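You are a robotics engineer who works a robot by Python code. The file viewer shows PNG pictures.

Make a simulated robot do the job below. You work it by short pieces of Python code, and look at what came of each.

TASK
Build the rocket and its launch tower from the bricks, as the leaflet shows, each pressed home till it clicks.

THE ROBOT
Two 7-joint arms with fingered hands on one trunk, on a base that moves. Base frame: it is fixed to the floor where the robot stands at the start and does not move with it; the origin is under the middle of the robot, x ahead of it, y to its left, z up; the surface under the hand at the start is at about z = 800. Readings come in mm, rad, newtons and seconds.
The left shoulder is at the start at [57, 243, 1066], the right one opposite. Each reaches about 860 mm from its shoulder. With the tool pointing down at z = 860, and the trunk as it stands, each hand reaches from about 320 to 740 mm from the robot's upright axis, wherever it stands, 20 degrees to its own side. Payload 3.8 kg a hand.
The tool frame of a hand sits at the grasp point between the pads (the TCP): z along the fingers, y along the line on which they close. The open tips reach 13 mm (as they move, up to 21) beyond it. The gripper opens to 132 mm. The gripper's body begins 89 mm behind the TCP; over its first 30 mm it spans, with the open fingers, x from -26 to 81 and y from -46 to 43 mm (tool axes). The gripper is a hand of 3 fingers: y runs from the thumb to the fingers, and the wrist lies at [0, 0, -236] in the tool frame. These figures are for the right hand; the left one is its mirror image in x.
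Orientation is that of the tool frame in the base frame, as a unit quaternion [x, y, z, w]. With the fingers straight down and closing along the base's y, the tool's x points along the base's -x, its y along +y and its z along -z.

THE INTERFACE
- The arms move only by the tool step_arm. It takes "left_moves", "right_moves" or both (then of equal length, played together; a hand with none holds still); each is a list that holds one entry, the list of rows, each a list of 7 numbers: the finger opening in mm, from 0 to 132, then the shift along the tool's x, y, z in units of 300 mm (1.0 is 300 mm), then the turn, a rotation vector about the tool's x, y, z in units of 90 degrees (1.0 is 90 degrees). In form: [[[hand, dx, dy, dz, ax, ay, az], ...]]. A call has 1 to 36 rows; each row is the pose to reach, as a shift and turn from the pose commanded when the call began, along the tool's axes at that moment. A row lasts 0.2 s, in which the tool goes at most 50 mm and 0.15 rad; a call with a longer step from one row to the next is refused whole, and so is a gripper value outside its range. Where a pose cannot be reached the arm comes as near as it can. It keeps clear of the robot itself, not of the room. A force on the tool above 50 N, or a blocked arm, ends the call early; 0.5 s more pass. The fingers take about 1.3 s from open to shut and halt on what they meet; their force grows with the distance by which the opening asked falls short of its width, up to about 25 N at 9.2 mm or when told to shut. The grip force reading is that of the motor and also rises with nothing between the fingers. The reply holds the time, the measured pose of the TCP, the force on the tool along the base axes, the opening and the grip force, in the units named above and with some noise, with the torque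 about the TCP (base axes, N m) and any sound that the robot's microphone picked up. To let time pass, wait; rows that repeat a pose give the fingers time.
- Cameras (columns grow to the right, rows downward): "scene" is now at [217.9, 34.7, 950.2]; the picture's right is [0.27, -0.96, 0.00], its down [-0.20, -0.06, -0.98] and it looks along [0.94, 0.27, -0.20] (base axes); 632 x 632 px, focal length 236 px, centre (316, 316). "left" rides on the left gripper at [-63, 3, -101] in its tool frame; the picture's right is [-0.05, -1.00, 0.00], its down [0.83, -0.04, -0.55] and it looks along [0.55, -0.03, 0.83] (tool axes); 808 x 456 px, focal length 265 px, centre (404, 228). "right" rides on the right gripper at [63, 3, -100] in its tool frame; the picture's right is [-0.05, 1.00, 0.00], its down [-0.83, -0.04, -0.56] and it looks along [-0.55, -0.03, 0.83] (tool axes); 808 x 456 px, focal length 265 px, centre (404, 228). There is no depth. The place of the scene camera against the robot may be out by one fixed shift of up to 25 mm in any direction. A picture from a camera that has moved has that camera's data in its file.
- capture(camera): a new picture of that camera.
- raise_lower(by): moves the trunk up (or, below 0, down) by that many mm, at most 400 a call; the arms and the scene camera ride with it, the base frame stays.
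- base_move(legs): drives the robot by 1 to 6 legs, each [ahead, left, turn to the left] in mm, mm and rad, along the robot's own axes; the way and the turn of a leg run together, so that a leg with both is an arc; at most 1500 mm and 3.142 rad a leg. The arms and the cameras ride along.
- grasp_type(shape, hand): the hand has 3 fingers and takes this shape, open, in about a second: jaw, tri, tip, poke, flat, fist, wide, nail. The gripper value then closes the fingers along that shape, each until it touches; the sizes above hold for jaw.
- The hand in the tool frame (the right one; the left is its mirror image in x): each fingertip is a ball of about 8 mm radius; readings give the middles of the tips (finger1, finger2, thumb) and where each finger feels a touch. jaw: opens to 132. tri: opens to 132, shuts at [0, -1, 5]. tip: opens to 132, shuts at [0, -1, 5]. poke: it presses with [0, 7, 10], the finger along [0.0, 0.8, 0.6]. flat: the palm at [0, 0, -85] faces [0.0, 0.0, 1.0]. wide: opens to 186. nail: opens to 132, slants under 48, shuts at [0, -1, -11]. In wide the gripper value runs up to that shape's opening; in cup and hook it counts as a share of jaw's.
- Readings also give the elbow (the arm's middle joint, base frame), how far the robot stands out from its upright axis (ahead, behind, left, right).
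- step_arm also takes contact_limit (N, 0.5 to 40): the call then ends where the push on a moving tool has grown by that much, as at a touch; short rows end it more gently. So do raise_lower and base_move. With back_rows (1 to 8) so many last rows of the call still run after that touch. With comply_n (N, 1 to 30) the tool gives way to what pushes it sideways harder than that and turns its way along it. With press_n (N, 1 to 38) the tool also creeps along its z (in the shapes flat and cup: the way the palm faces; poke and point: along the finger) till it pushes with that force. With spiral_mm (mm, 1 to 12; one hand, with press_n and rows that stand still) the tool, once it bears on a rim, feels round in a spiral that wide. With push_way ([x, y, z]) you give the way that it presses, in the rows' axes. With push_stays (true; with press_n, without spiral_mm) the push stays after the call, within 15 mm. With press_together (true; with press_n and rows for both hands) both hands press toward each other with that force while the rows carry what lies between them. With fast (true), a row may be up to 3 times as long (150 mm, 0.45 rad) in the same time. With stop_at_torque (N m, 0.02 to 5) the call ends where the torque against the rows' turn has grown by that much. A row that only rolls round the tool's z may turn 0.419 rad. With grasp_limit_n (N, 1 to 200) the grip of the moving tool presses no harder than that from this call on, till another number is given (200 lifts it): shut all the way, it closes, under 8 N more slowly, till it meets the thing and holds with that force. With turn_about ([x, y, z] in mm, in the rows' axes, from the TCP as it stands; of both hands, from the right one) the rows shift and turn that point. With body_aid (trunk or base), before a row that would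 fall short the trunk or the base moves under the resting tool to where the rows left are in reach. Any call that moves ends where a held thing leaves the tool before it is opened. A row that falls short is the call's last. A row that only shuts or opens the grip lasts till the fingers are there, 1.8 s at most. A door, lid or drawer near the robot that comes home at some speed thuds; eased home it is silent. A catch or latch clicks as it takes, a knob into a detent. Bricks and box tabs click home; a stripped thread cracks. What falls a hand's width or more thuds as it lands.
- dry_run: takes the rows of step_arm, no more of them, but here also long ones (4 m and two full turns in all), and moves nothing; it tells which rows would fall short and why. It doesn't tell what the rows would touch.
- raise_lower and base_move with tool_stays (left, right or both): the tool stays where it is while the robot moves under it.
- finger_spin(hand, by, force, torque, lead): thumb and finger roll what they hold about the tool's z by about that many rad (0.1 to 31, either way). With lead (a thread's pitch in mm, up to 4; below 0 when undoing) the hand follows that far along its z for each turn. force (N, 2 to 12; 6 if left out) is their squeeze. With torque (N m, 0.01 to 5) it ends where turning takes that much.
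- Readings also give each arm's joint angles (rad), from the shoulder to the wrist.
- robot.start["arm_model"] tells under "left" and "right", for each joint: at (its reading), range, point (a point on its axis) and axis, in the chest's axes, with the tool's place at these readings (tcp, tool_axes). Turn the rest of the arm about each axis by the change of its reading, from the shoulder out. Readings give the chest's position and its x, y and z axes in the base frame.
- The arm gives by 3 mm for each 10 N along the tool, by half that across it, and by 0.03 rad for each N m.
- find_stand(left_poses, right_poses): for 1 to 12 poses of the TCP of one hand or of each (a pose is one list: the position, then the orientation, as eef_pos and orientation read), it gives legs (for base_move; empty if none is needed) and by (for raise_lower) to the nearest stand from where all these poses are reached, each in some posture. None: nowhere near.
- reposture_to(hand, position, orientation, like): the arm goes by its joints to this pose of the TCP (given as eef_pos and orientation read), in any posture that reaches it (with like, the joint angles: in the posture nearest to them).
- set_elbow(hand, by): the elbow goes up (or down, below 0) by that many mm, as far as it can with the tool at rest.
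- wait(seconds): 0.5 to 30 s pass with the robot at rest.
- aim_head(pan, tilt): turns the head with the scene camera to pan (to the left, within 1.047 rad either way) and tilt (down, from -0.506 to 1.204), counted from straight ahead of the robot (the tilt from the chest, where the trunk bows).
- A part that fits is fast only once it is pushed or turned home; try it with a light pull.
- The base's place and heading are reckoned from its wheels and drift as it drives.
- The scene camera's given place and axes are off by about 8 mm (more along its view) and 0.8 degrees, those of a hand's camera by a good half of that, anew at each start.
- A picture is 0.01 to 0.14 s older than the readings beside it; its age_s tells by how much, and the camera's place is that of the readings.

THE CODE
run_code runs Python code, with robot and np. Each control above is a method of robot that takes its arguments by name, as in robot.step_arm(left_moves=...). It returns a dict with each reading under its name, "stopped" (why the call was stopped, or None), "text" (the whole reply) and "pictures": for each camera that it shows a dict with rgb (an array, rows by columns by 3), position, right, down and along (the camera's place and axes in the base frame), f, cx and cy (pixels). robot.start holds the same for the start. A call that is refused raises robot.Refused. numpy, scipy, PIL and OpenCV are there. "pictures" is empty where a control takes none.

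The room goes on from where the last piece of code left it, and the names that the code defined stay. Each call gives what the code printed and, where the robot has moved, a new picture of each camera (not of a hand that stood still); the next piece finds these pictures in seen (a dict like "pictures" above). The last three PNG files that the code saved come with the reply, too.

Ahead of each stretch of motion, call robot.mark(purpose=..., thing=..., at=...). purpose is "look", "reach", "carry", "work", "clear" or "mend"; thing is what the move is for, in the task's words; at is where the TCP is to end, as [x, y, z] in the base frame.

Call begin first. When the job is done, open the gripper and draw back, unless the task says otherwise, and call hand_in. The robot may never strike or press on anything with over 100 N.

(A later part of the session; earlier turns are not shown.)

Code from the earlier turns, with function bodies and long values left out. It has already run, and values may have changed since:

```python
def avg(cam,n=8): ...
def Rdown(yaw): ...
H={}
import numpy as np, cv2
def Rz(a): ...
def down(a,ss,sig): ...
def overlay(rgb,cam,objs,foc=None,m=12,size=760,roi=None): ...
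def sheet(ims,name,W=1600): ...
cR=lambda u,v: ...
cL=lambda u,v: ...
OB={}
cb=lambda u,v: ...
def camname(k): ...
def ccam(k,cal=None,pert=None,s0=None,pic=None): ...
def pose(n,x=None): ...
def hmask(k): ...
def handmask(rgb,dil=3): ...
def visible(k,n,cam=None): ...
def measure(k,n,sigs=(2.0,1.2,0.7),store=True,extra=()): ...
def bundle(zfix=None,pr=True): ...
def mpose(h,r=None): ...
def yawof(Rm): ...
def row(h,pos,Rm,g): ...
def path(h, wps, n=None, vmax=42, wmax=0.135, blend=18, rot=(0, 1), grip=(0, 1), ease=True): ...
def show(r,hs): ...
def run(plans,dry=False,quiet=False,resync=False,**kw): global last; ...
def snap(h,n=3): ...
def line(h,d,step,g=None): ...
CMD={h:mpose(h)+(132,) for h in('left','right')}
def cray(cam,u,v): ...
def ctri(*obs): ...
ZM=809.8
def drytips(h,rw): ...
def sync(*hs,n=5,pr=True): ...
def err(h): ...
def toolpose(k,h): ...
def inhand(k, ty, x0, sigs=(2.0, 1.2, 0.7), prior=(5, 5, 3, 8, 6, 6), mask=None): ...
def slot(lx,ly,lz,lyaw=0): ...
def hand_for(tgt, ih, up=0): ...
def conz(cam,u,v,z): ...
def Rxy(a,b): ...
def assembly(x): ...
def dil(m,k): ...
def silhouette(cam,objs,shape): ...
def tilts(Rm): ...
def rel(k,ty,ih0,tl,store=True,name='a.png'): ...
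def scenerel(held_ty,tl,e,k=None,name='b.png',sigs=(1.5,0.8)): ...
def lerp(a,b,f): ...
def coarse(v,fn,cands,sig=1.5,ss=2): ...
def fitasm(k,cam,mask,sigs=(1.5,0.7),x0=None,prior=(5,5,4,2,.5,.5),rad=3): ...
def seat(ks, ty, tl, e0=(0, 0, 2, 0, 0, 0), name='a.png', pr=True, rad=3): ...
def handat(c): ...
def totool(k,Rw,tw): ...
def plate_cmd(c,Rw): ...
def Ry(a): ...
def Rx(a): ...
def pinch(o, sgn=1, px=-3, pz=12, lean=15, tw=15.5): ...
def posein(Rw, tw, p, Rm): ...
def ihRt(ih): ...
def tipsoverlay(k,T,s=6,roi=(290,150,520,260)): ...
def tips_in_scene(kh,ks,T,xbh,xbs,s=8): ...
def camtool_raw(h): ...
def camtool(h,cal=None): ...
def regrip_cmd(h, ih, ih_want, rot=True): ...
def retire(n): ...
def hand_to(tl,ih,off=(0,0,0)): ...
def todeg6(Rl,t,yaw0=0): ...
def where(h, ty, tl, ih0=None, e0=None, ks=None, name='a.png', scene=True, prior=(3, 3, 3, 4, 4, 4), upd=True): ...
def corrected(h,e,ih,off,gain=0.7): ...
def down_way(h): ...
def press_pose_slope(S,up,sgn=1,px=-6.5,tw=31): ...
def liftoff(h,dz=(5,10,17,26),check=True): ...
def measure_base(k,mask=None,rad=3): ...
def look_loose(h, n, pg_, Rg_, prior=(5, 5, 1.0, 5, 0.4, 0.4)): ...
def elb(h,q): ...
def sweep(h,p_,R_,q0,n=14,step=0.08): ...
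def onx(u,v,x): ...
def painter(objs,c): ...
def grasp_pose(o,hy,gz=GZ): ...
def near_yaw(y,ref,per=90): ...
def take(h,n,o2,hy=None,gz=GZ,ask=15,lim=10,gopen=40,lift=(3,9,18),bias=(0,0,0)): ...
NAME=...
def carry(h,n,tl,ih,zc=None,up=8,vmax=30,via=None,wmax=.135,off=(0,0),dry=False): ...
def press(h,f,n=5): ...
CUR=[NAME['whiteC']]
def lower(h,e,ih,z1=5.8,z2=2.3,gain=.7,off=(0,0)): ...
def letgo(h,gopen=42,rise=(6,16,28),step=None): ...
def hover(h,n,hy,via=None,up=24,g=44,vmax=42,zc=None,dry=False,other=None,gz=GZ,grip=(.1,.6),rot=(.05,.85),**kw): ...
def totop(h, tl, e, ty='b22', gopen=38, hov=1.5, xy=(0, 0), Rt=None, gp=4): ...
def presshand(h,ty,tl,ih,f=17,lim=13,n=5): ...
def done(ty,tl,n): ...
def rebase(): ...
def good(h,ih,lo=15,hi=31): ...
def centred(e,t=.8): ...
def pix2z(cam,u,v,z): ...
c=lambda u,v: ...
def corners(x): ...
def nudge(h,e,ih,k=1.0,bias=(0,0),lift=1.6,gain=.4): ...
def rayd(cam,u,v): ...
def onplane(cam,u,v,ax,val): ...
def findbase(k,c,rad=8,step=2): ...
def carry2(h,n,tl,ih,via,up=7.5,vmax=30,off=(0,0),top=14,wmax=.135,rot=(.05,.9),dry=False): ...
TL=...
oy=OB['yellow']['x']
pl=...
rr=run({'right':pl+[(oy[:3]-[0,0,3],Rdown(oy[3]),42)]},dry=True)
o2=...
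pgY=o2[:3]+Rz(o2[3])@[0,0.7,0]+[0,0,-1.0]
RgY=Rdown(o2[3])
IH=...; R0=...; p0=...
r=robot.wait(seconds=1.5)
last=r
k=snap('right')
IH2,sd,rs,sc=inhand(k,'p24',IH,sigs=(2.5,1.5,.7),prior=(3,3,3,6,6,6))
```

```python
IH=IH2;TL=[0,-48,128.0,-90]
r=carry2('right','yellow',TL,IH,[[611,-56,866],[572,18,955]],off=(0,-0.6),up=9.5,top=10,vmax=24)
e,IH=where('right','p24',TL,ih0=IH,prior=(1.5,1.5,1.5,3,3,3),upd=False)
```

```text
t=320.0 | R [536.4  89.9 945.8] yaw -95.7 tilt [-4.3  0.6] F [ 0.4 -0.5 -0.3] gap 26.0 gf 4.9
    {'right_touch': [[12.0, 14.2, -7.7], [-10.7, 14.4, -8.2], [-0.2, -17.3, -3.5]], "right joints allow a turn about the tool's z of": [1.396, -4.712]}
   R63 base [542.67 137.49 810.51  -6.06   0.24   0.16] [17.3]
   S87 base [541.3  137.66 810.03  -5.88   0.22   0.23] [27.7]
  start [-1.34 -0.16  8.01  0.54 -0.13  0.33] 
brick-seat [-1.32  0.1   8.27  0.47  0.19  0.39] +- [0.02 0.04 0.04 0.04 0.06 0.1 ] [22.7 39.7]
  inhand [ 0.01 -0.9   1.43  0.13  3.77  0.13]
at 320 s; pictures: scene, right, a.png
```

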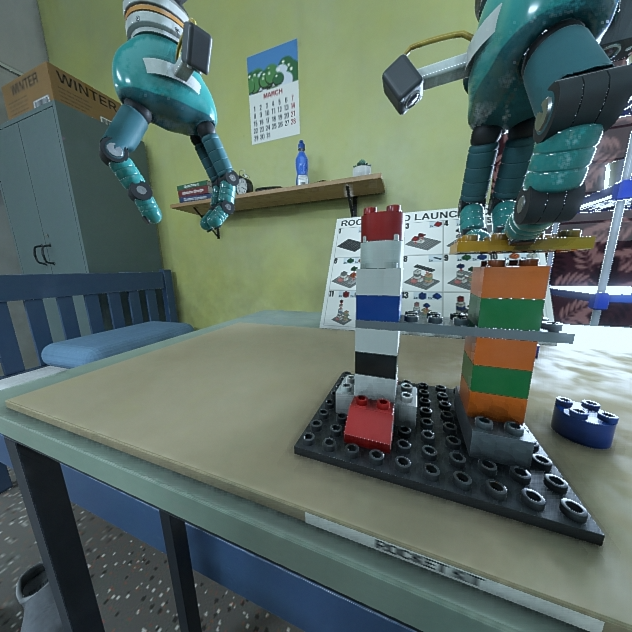

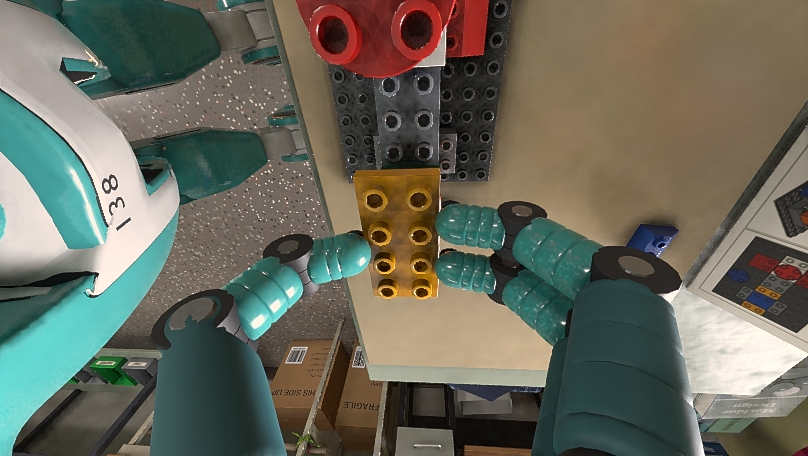

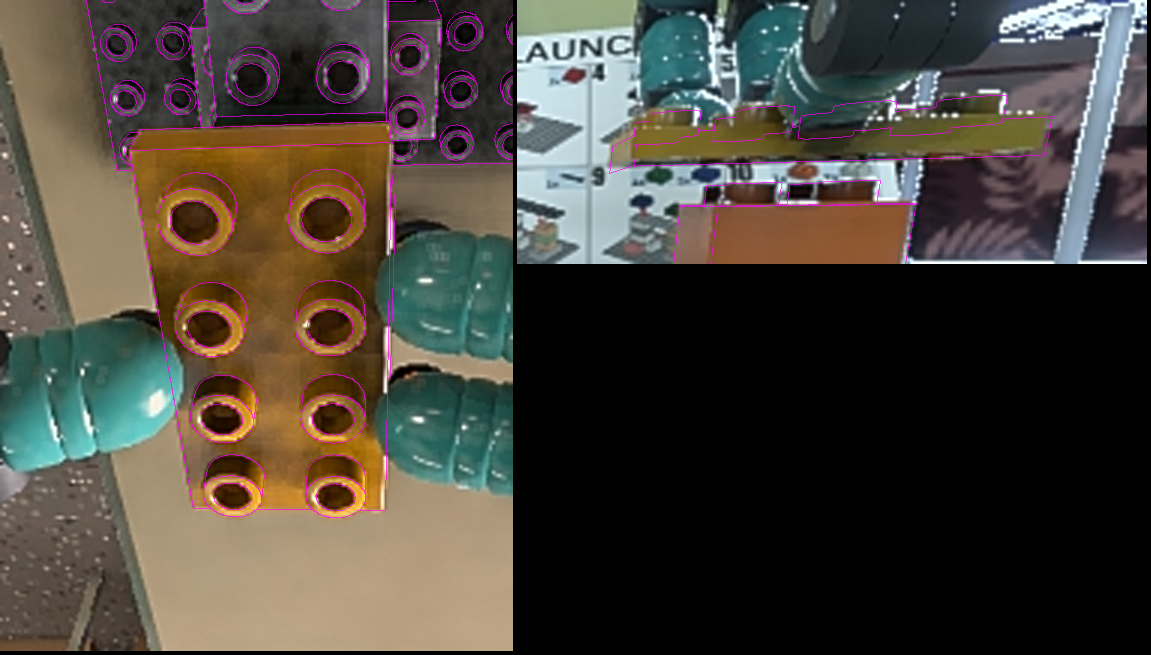

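```python
r=lower('right',e,IH,z1=6.3,z2=3.0,off=(-0.2,0),gain=.5)
e,IH=where('right','p24',TL,ih0=IH,prior=(1.5,1.5,1.5,3,3,3),upd=False)
```

```text
t=320.9 | R [538.1  88.1 939.8] yaw -96.2 tilt [-4.2  0.7] F [-0.8 -0.5 -0.4] gap 26.0 gf 5.1
    {'right_touch': [[12.2, 14.0, -8.1], [-11.4, 14.0, -8.1], [0.3, -17.1, -3.9]], "right joints allow a turn about the tool's z of": [1.396, -4.712]}
   R64 base [541.54 137.96 810.13  -6.14   0.26   0.22] [18.8]
   S88 base [541.22 137.69 810.04  -5.81   0.3    0.25] [27.1]
  start [-0.17 -0.87  3.08  0.05 -0.28  0.37] 
brick-seat [-0.09 -0.26  3.73 -0.07  0.38  0.46] +- [0.02 0.04 0.04 0.04 0.06 0.1 ] [23.1 35.6]
  inhand [-0.26 -0.89  1.72  0.09  3.65  0.38]
at 321 s; pictures: scene, right, a.png
```

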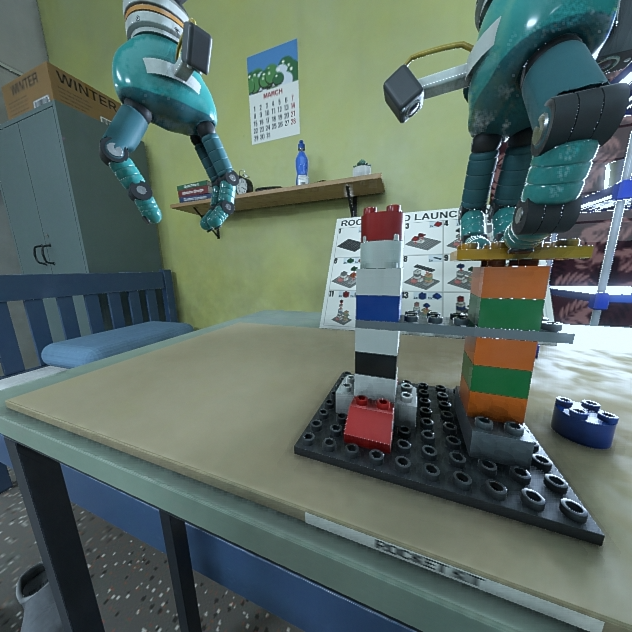

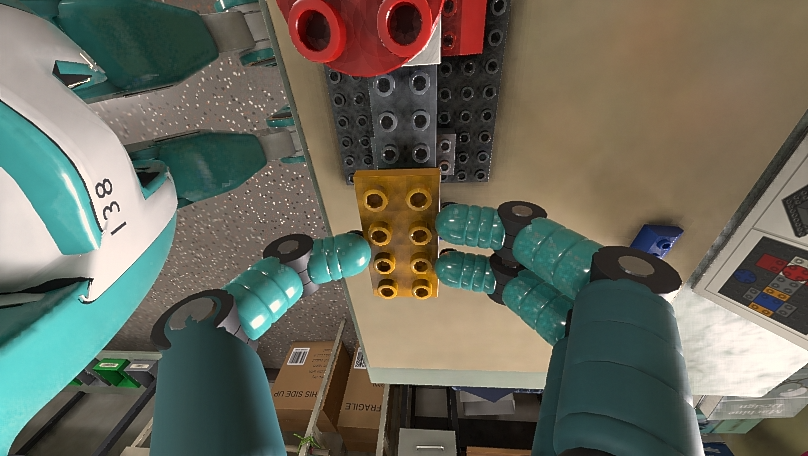

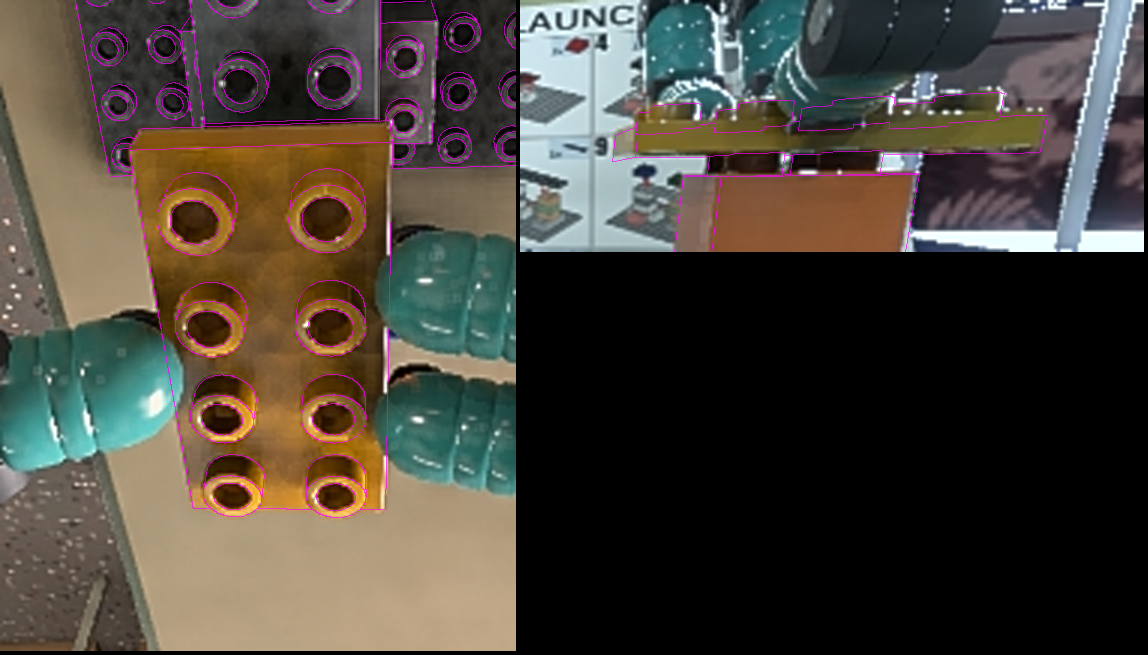

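```python
e,IH=presshand('right','p24',TL,IH,f=16,lim=11,n=6);print(last['right_fingertips'])
```

```text
t=322.3 | R [538.2  89.4 935.8] yaw -96.1 tilt [-4.1  0.8] F [-0.4 -1.3 14.5] gap 26.0 gf 11.1
    {'left_mean force': [-0.12, -0.17, 0.14], 'right_mean force': [-0.39, -1.57, 11.62], 'right_touch': [[11.7, 14.0, -10.6], [-11.8, 13.7, -11.3], [-0.2, -17.1, -6.0]], "right joints allow a turn about the tool's z of": [1.396, -4.712]}
sync right shift [ 0.   -0.74 -7.44] [-6.6  0.8 -3.4] | meas-cmd [-0.    0.74  7.44] [ 6.6 -0.8  3.4]
   R65 base [543.73 136.58 809.19  -5.85   0.26   0.18] [18.3]
   S89 base [541.45 137.27 809.98  -5.78   0.25   0.2 ] [26.8]
  start [ 0.23  2.61  4.1  -0.49  1.23 -7.44] 
brick-seat [-0.19  0.32  1.66 -0.28 -0.4  -7.22] +- [0.02 0.04 0.04 0.04 0.06 0.09] [22.4 41.2]
  inhand [-0.2  -0.59  4.65 -0.04 11.19 -0.61]
[[12.3, 18.8, -11.9], [-12.0, 18.7, -12.2], [0.6, -23.1, -11.8]]
at 322 s; pictures: scene, right, a.png
```

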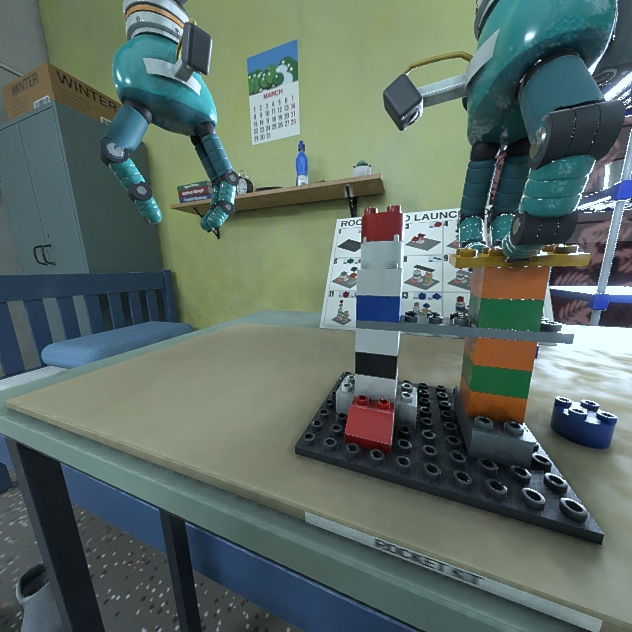

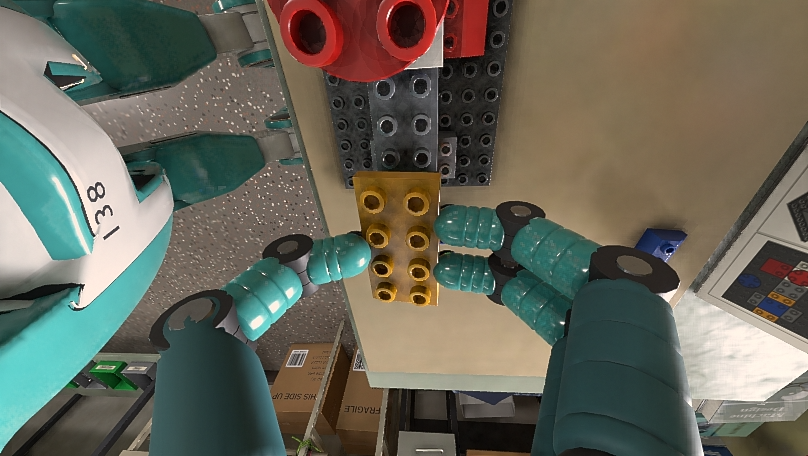

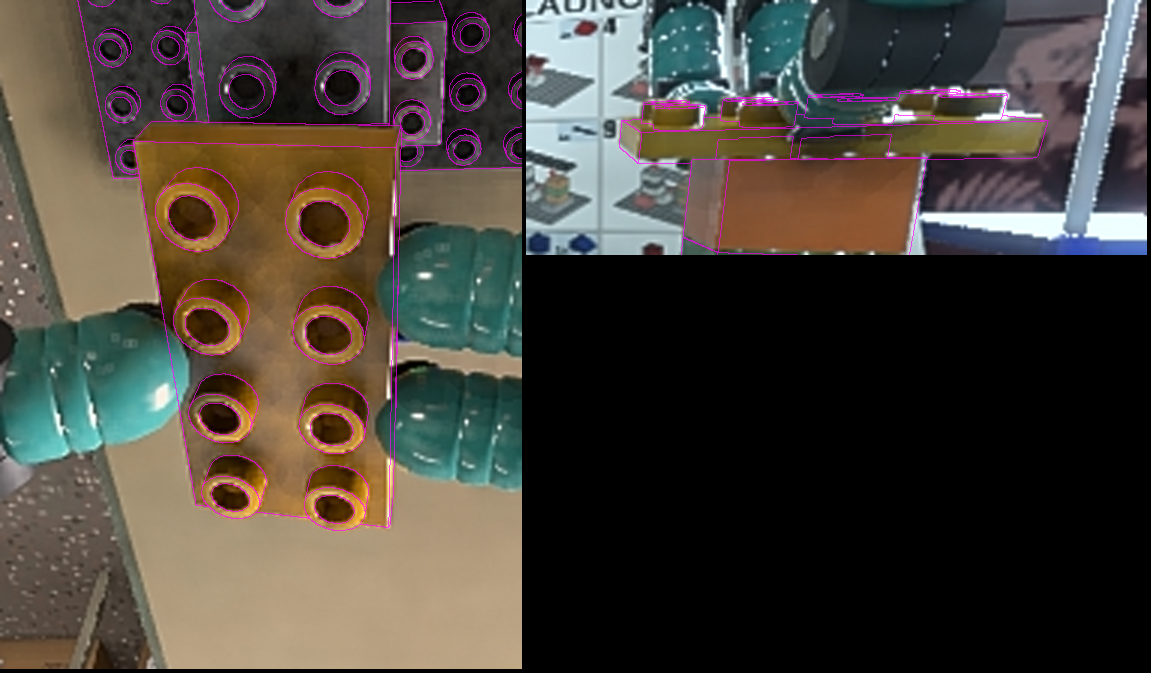

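```python
pm,_=mpose('right');p0,R0,g=CMD['right'];ps=np.r_[p0[:2],pm[2]-1.5]
S=slot(0,-48,128.0,-90);q=S[:3]+[0,0,3.5+6.4+4.5+13];R1=Rdown(S[3])
robot.mark(purpose='work',thing=NAME['yellow'],at=q.tolist())
a=(ps+[0,0,2.5],R0,44);b=(q+[0,0,7],R1,46)
r=run({'right':[(ps,R0,30),a,lerp(a,b,.45),b]})
r=robot.grasp_type(shape='jaw',hand='right');last=r
CMD['right']=(CMD['right'][0],CMD['right'][1],r['right_finger_gap']);sync('right')
e,_=where('right','p24',TL,e0=np.array([0,0,2.5,0,0,-3.]),prior=(1.5,1.5,3,3,3,6),upd=False)
```

```text
t=323.6 | R [536.6  90.9 972.2] yaw -95.6 tilt [ 0.2 -0. ] F [-0.1 -0.9 -0.6] gap 47.9 gf 0.1
    {"right joints allow a turn about the tool's z of": [1.396, -4.712]}
sync right shift [-0.03  0.04  0.33] [ 0.1 -0.4  0. ] | meas-cmd [ 0.33  1.01 -0.73] [-1.6 -1.   4. ]
   R66 base [543.57 138.53 810.54  -6.18   0.14   0.04] [14.8]
   S90 base [540.93 137.27 810.02  -5.88   0.3    0.3 ] [26.5]
  start [ 0.   0.   2.5  0.   0.  -3. ] 
brick-seat [ 0.06  0.41  2.16 -0.29 -0.18 -6.75] +- [0.02 0.02 0.02 0.04 0.05 0.09] [24.9 42. ]
  inhand [  1.24   0.5  -31.23  -0.76   6.65  -0.09]
at 324 s; pictures: scene, right, a.png
```

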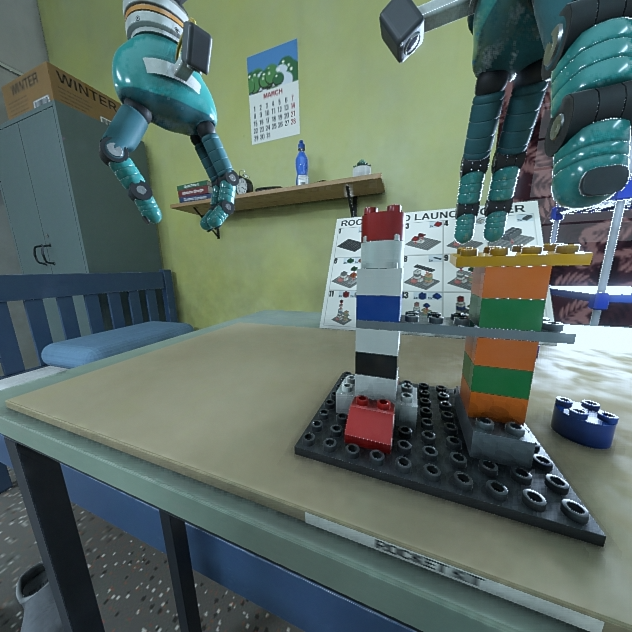

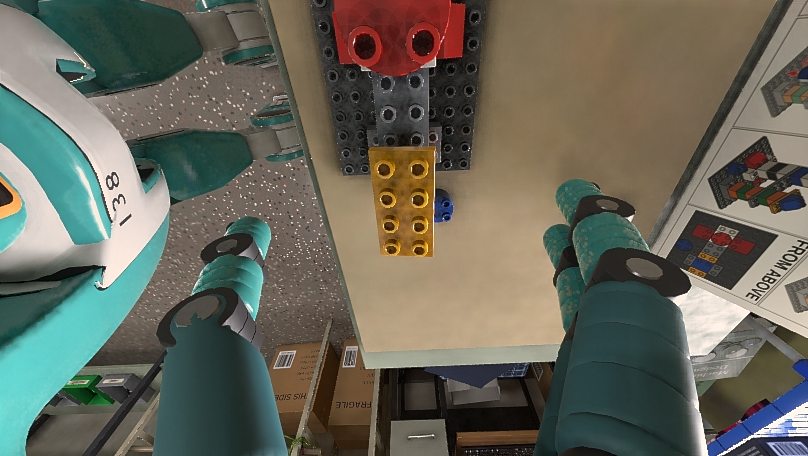

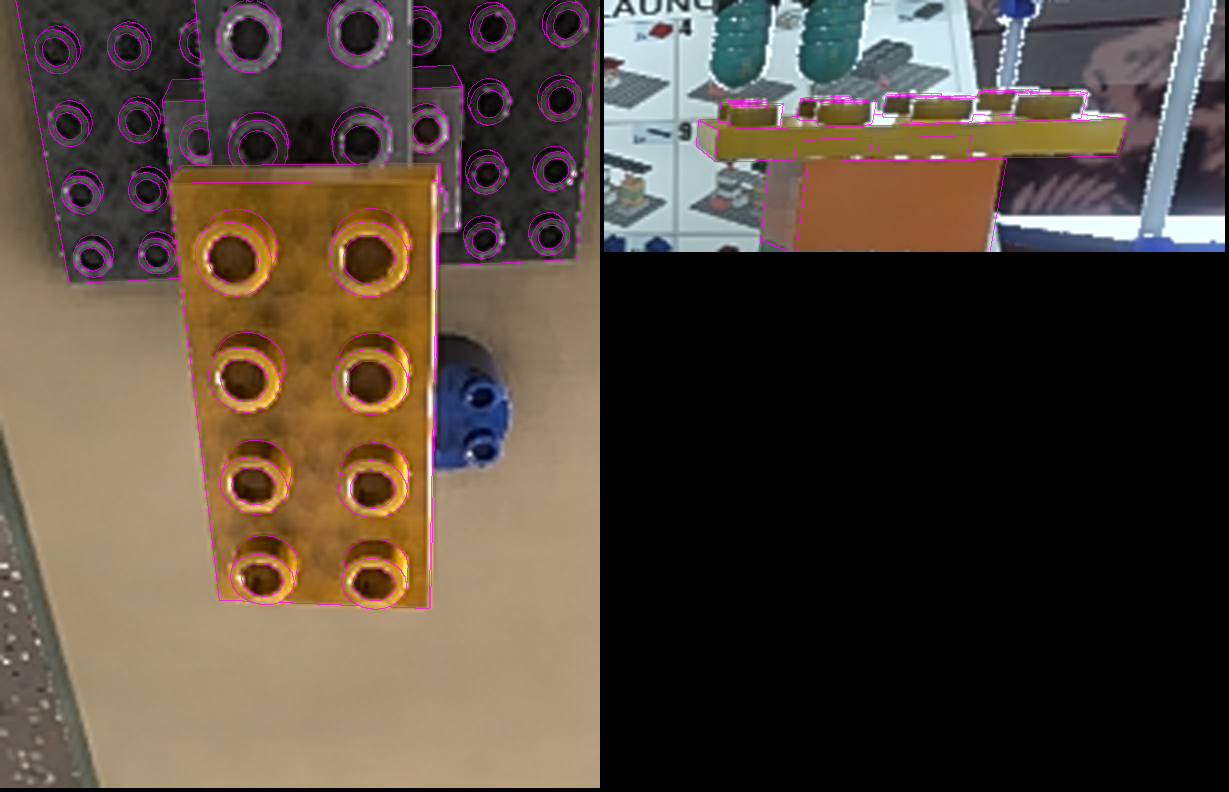

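```python
OB['base']['x'][[0,1,3]]=[541.0,137.3,-5.88]
p0,R0,g=CMD['right'];q2=p0+Rz(-95.8)@[1.0,0.8,0];q2[2]=966.6
r=run({'right':[(np.r_[q2[:2],972],R0,4)]},grasp_limit_n=200)
if last['right_finger_gap']>12: r=run({'right':[(np.r_[q2[:2],972],R0,4)]})
r=run({'right':[(q2,R0,4)]});print(last['right_fingertips'])
r=press('right',16,n=6);print(last['right_fingertips'])
e,_=where('right','p24',TL,e0=np.array([0,0,1,0,0,-2.]),prior=(1.5,1.5,3,3,3,6),upd=False)
```

```text
t=325.2 | R [536.6  90.2 970.9] yaw -95.6 tilt [ 0.1 -0.1] F [ 0.3 -0.7  0.2] gap 119.0 gf 0.0
    {"right joints allow a turn about the tool's z of": [1.396, -4.712]}
t=326.2 | R [536.7  90.2 970.9] yaw -95.6 tilt [ 0.1 -0.1] F [-0.7  0.4 -0.3] gap 96.6 gf 0.0
    {'left_mean force': [-0.08, -0.09, -0.08], 'right_mean force': [0.23, -0.06, 0.15], "right joints allow a turn about the tool's z of": [1.396, -4.712]}
t=327.2 | R [537.3  89.6 966. ] yaw -95.6 tilt [ 0.1 -0.1] F [0.5 0.4 0.5] gap 74.8 gf 0.1
    {"right joints allow a turn about the tool's z of": [1.396, -4.712]}
[[11.9, 44.4, 6.0], [-12.0, 41.1, 5.2], [0.1, -48.6, 4.7]]
t=329.3 | R [537.8  89.7 929.9] yaw -95.7 tilt [0. 0.] F [-0.1 -0.4  3.1] gap 27.4 gf 25.5
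    {'left_mean force': [-0.18, -0.27, -0.18], 'right_mean force': [0.3, -0.07, 0.87], 'right_touch': [[11.6, 13.3, 4.4], [-11.1, 12.6, 5.1], [-0.2, -18.2, 4.0]], "right joints allow a turn about the tool's z of": [1.571, -4.712]}
sync right shift [-0.96 -0.22 -0.21] [-0.5 -0.1 -2.8] | meas-cmd [0.96 0.22 0.21] [0.5 0.1 2.8]
[[12.7, 18.8, 5.1], [-12.4, 17.8, 5.1], [0.0, -24.0, 3.9]]
   R67 base [542.01 136.82 810.45  -6.57   0.17   0.15] [17.7]
   S91 base [539.52 137.02 809.97  -6.48   0.31   0.26] [27.6]
  start [ 0.  0.  1.  0.  0. -2.] 
brick-seat [-0.17 -0.03  1.51 -0.31 -0.57 -6.81] +- [0.02 0.04 0.04 0.04 0.06 0.09] [24.9 42.8]
  inhand [ 1.35 -2.12  8.82 -1.31  6.57 -0.6 ]
at 329 s; pictures: scene, right, a.png
```

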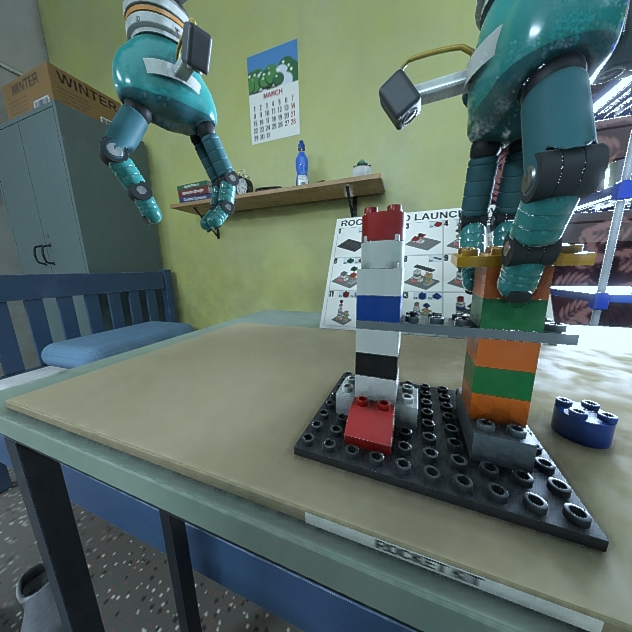

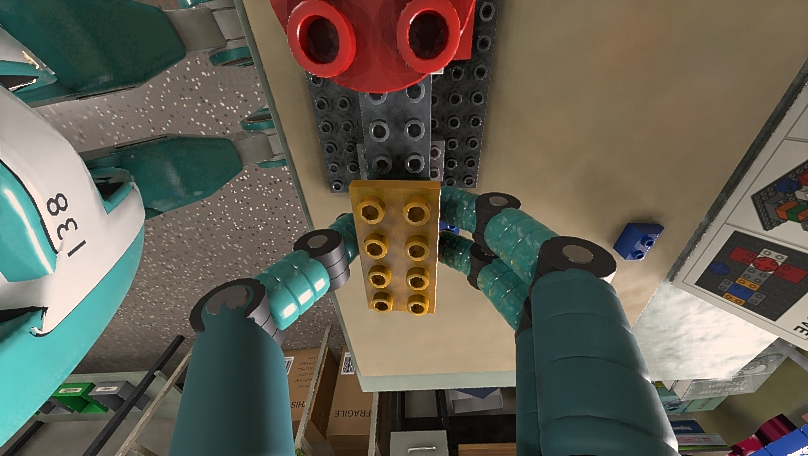

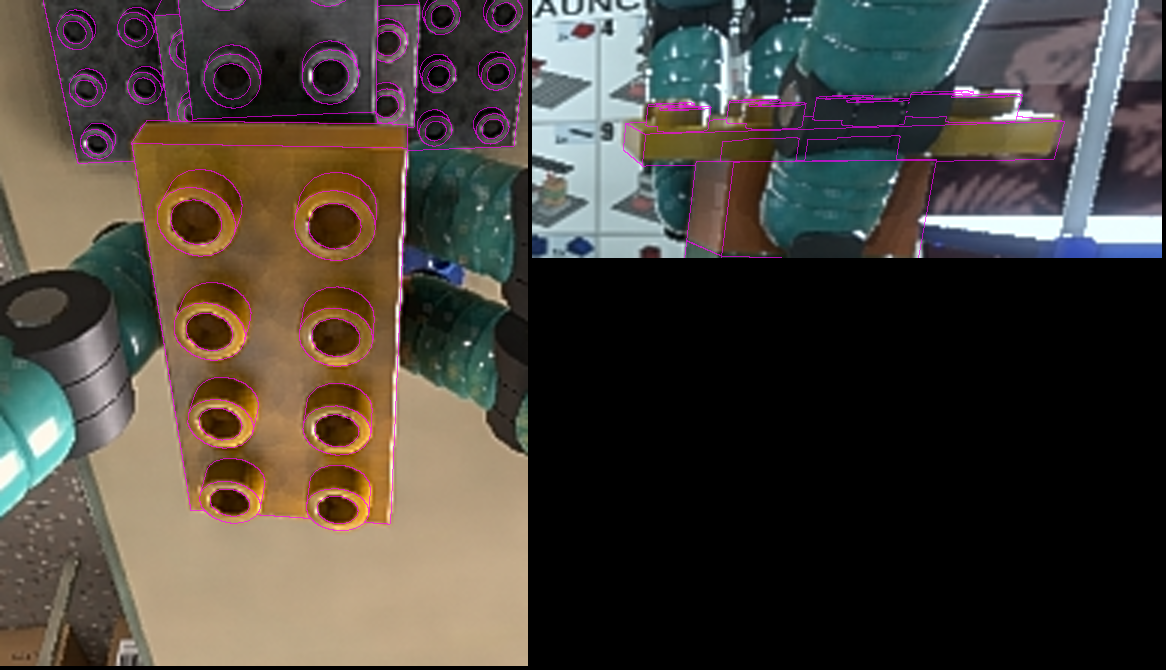

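```python
OB['base']['x'][[0,1,3]]=[539.52,137.02,-6.48]
p0,R0,g=CMD['right'];pm,_=mpose('right')
robot.mark(purpose='mend',thing=NAME['yellow'],at=[p0[0],p0[1],971])
r=run({'right':[(p0,R0,48),(p0,R0,48)]})
print(last['right_fingertips'])
if last['right_finger_gap']>44:
    rebase();S=slot(0,-48,128.0,-90);R1=Rdown(S[3])
    # keep the TCP offset seen by the hand camera: plate centre was 1.35 along, -2.1 across
    q2=p0+Rz(-95.8)@[1.2,-1.6,0];q2[2]=971.5
    r=run({'right':[(p0+(q2-p0)*f,R0,48) for f in (.2,.55,.9)]+[(q2,R1,x) for x in (30,12,4,4)]})
    e,IHt=where('right','p24',TL,e0=np.array([0,0,2,0,0,-6.5]),prior=(1.5,1.5,3,3,3,6),upd=False)
```

```text
t=330.6 | R [537.6  90.  930.1] yaw -95.6 tilt [-0.1 -0.1] F [ 0.8 -0.2 -0.6] gap 48.0 gf 0.0
    {'left_mean force': [-0.15, -0.18, 0.09], 'right_mean force': [-0.04, -0.19, 1.5], "right joints allow a turn about the tool's z of": [1.571, -4.712]}
[[12.5, 31.5, 5.0], [-11.9, 32.4, 5.1], [-0.4, -33.7, 4.0]]
S92 base [539.59 136.96 810.    -6.55   0.3    0.28] [26.6]
t=333.8 | R [535.5  88.  971.7] yaw -96.6 tilt [ 0.1 -0.1] F [-0.3 -0.5  0.1] gap 3.6 gf 0.0
    {'left_mean force': [-0.07, -0.28, 0.02], 'right_mean force': [-0.08, 0.09, -0.01], "right joints allow a turn about the tool's z of": [1.396, -4.712]}
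   R68 base [540.93 136.72 809.92  -6.8    0.11   0.18] [15.5]
   S93 base [539.53 136.99 810.02  -6.52   0.33   0.3 ] [26.5]
  start [ 0.   0.   2.   0.   0.  -6.5] 
brick-seat [ 0.15  0.39  2.28 -0.1  -0.19 -7.28] +- [0.04 0.03 0.03 0.1  0.07 0.11] [22.9 42.4]
  inhand [ -1.13  -0.54 -31.65  -0.29   7.09  -0.14]
at 334 s; pictures: scene, right, a.png
```

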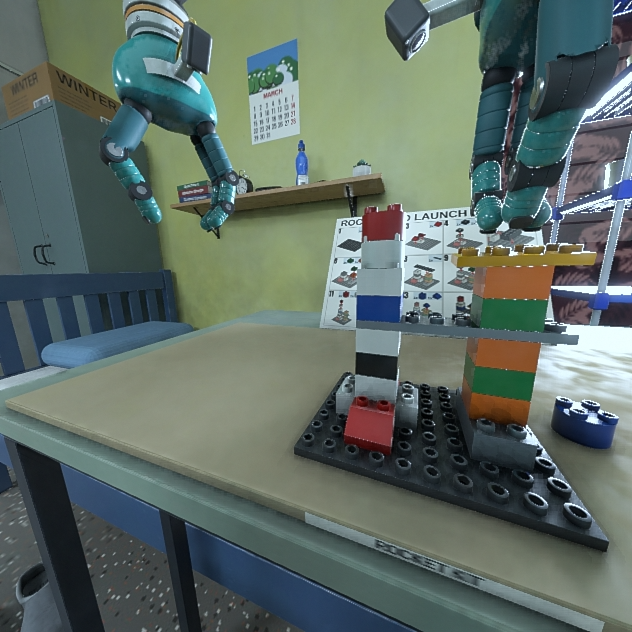

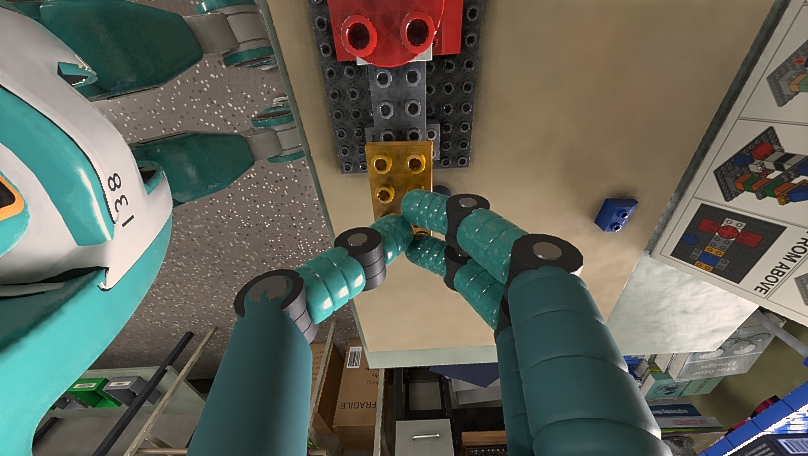

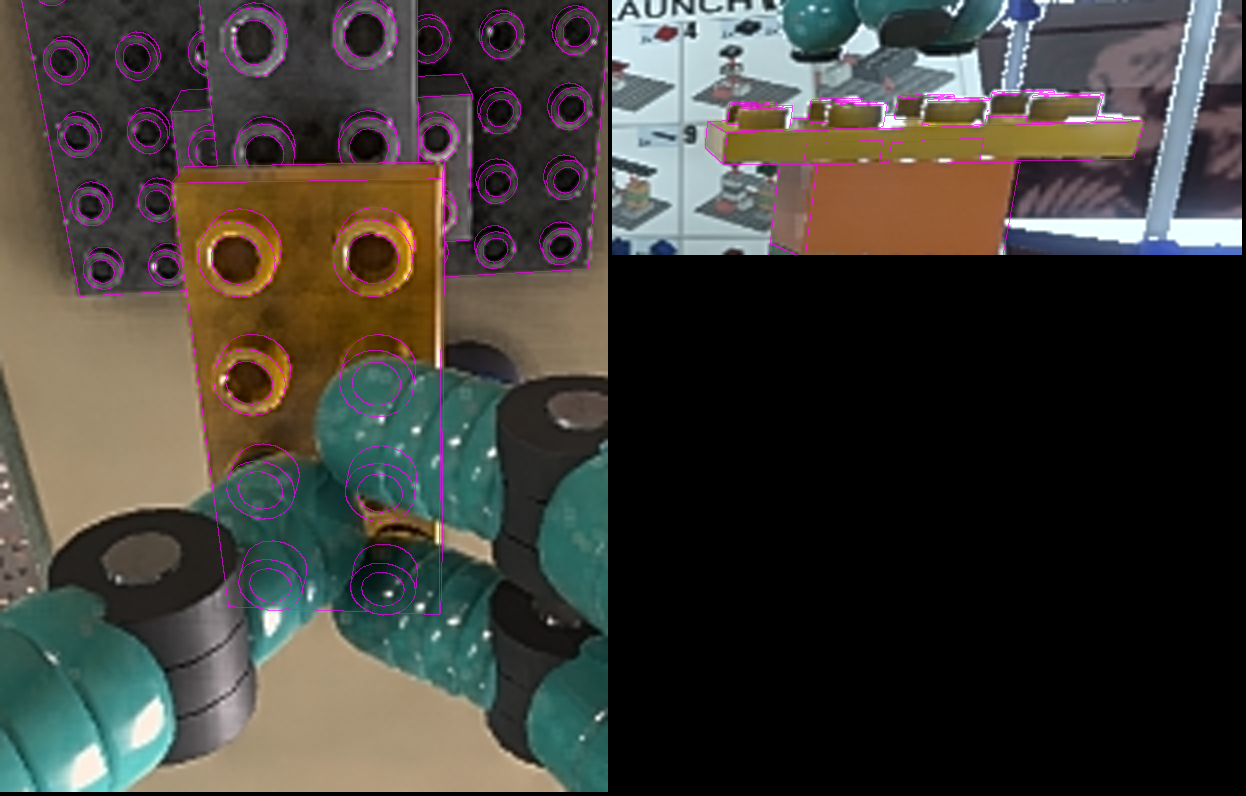

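```python
print(last['right_fingertips'])
p0,R0,g=CMD['right'];q2=p0+Rz(-96.6)@[-1.0,0.5,0];q2[2]=966.3
robot.mark(purpose='work',thing=NAME['yellow'],at=(q2-[0,0,5]).tolist())
r=run({'right':[(q2+[0,0,2],R0,4),(q2,R0,4)]})
r=press('right',16,n=6);print(last['right_fingertips'])
e,IHt=where('right','p24',TL,e0=np.array([0,0,1,0,0,-2.]),prior=(1.5,1.5,3,3,3,6),upd=False)
```

```text
[[12.0, 7.3, 3.1], [-12.3, 7.2, 3.8], [0.6, -5.9, 1.7]]
t=334.4 | R [535.7  88.5 967.4] yaw -96.6 tilt [ 0.2 -0. ] F [-0.5  0.   0.5] gap 4.1 gf 0.0
    {"right joints allow a turn about the tool's z of": [1.396, -4.712]}
t=336.1 | R [536.1  89.1 961.6] yaw -96.5 tilt [0.3 0.2] F [ 0.  -0.6 16.1] gap 4.9 gf 0.0
    {'left_mean force': [0.1, 0.03, -0.05], 'right_mean force': [0.24, -0.96, 12.89], 'right_touch': [[8.2, 9.0, 14.6], [-10.4, 8.7, 13.8], [3.7, -12.6, 14.5]], "right joints allow a turn about the tool's z of": [1.396, -4.712], 'heard': 'click'}
sync right shift [ 0.04 -0.16 -6.22] [-3.4  4.4  0. ] | meas-cmd [-0.04  0.16  6.22] [ 3.4 -4.4 -0. ]
[[11.7, 9.9, 4.7], [-12.3, 10.1, 5.3], [0.1, -9.9, 4.4]]
   R69 base [540.18 137.42 809.78  -6.84   0.15   0.12] [16.3]
   S94 base [539.59 136.95 810.    -6.55   0.27   0.22] [26.6]
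  start [ 0.  0.  1.  0.  0. -2.] 
brick-seat [ 0.02  0.66  0.48 -0.04  0.13 -0.98] +- [0.06 0.06 0.08 0.09 0.11 0.25] [22.8 44.6]
  inhand [ -0.29  -0.89 -22.91  -0.25   0.68   0.06]
at 336 s; pictures: scene, right, a.png
```

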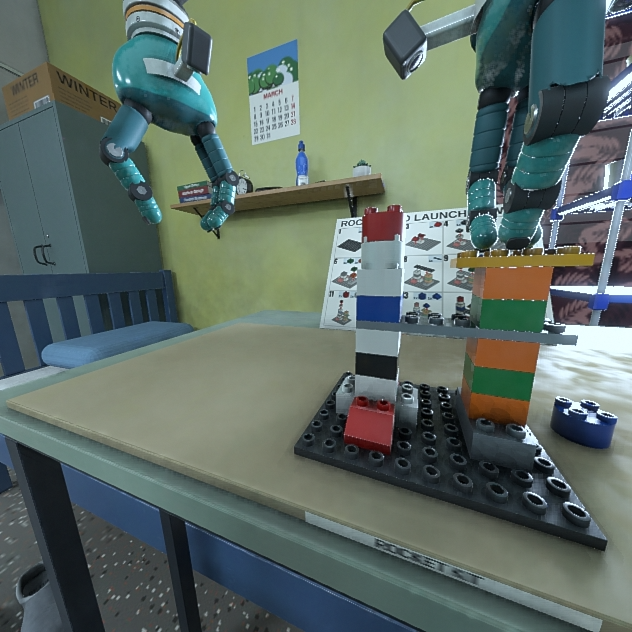

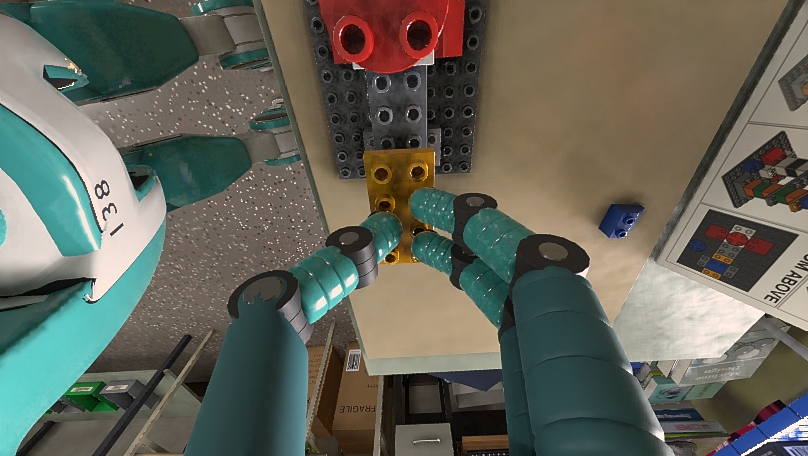

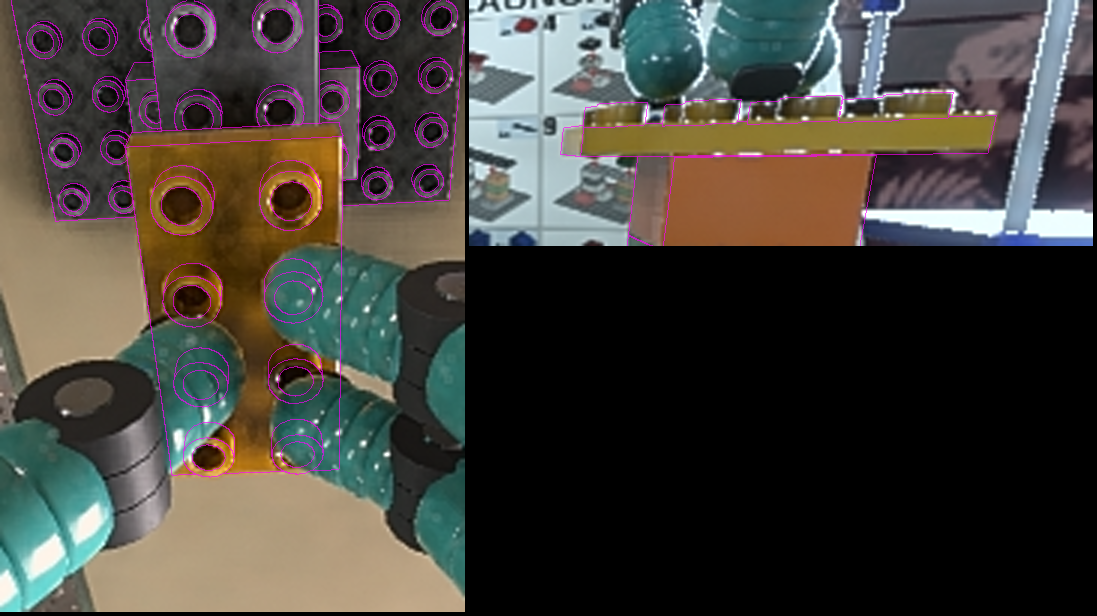

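```python
done('p24',TL,'yellow')
p0,R0,g=CMD['right']
robot.mark(purpose='clear',thing=NAME['yellow'],at=(p0+[0,0,22]).tolist())
r=run({'right':[(p0+[0,0,z],R0,g) for z in (3,6,9,14,22)]});sync('right');rebase()
os_=OB['blueslope']['x'];print(os_)
pgS,RgS=pinch(os_,1);p0=CMD['right'][0]
pl=path('right',([p0+[15,-12,4],[640,30,975],pgS+[-8,4,50],pgS+[0,0,24]],RgS,46),vmax=42,blend=16,rot=(.15,.92),grip=(.15,.6))
rr=run({'right':pl+[(pgS,RgS,46)]},dry=True)
if 'every row' in rr['text'] and abs(OB['base']['x'][0]-539.6)<3:
    robot.mark(purpose='reach',thing=NAME['blueslope'],at=pgS.tolist())
    r=run({'right':pl})
    oS=look_loose('right','blueslope',None,None);print(oS)
```

```text
t=337.6 | R [536.1  89.3 978. ] yaw -96.6 tilt [-0.1  0.1] F [ 0.5  0.5 -0.1] gap 4.4 gf 0.1
    {"right joints allow a turn about the tool's z of": [1.396, -4.712]}
sync right shift [-0.02  0.05 -0.03] [ 0.5  0.1 -0.1] | meas-cmd [-0.02  0.32  0.66] [ 0.4  1.3 -2.7]
S95 base [539.56 136.94 810.02  -6.55   0.27   0.3 ] [28.]
[754.25 -32.37 809.8  -10.35]
DRY every row is in reach
right fingertips at the last pose, as now bent (base frame): [[751.0, -20.0, 821.0], [772.0, -30.0, 826.0], [752.0, -44.0, 823.0]]
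t=340.7 | R [755.1 -33.4 851.4] yaw -25.1 tilt [14.6 -2.7] F [-0.6 -1.3  1.1] gap 45.1 gf 0.0
    {"right joints allow a turn about the tool's z of": [3.142, -2.967]}
R70 blueslope offset in brick axes [-0.77 -1.36 -0.1  -1.92] [0.11 0.05 0.14 0.16] [16.6]
[753.25 -33.57 809.69 -12.27]
at 341 s; pictures: scene, right, a.png
```

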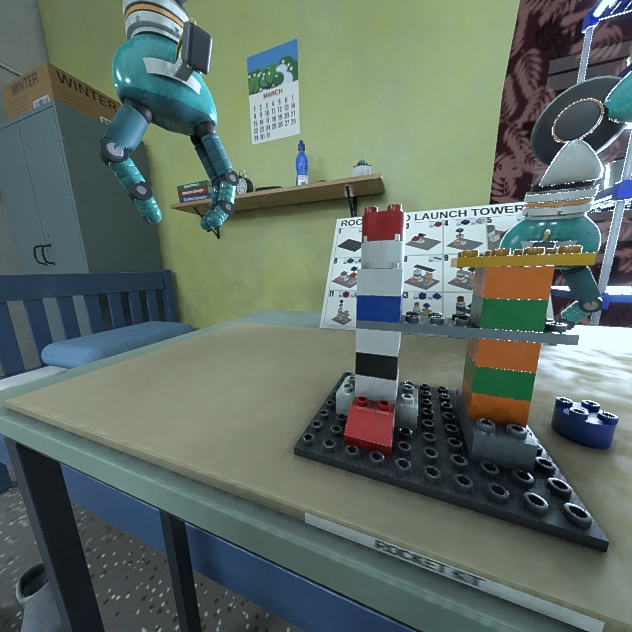

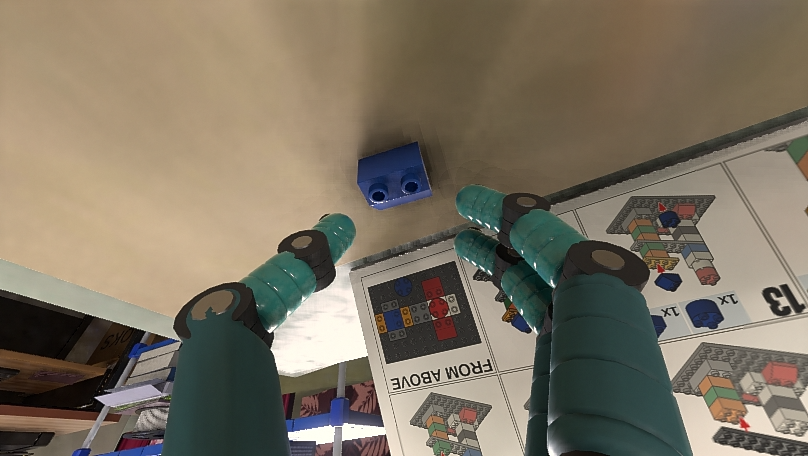

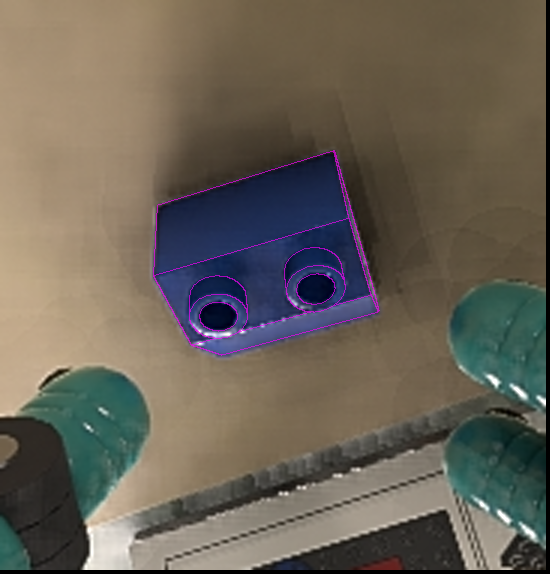

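```python
pic=avg('right',8)['rgb']
src_=np.float32([[483,339],[388,364],[368,285],[456,260]])
dst=np.float32([[50,50],[850,50],[850,690],[50,690]])
M=cv2.getPerspectiveTransform(src_,dst);im=cv2.warpPerspective(pic,M,(900,740),flags=cv2.INTER_CUBIC)
for i in range(11): cv2.line(im,(50+80*i,30),(50+80*i,50),(255,0,255),1);cv2.line(im,(50+80*i,690),(50+80*i,710),(255,0,255),1)
for j in range(9): cv2.line(im,(30,50+80*j),(50,50+80*j),(255,0,255),1);cv2.line(im,(850,50+80*j),(870,50+80*j),(255,0,255),1)
im2=cv2.resize(pic[170:345,590:790][::-1,::-1],None,fx=4,fy=4,interpolation=cv2.INTER_CUBIC)
sheet([np.clip(im*1.5,0,255).astype(np.uint8),np.clip(im2*1.3,0,255).astype(np.uint8)],'a.png',1750)
```

```text
at 341 s; pictures: a.png
```

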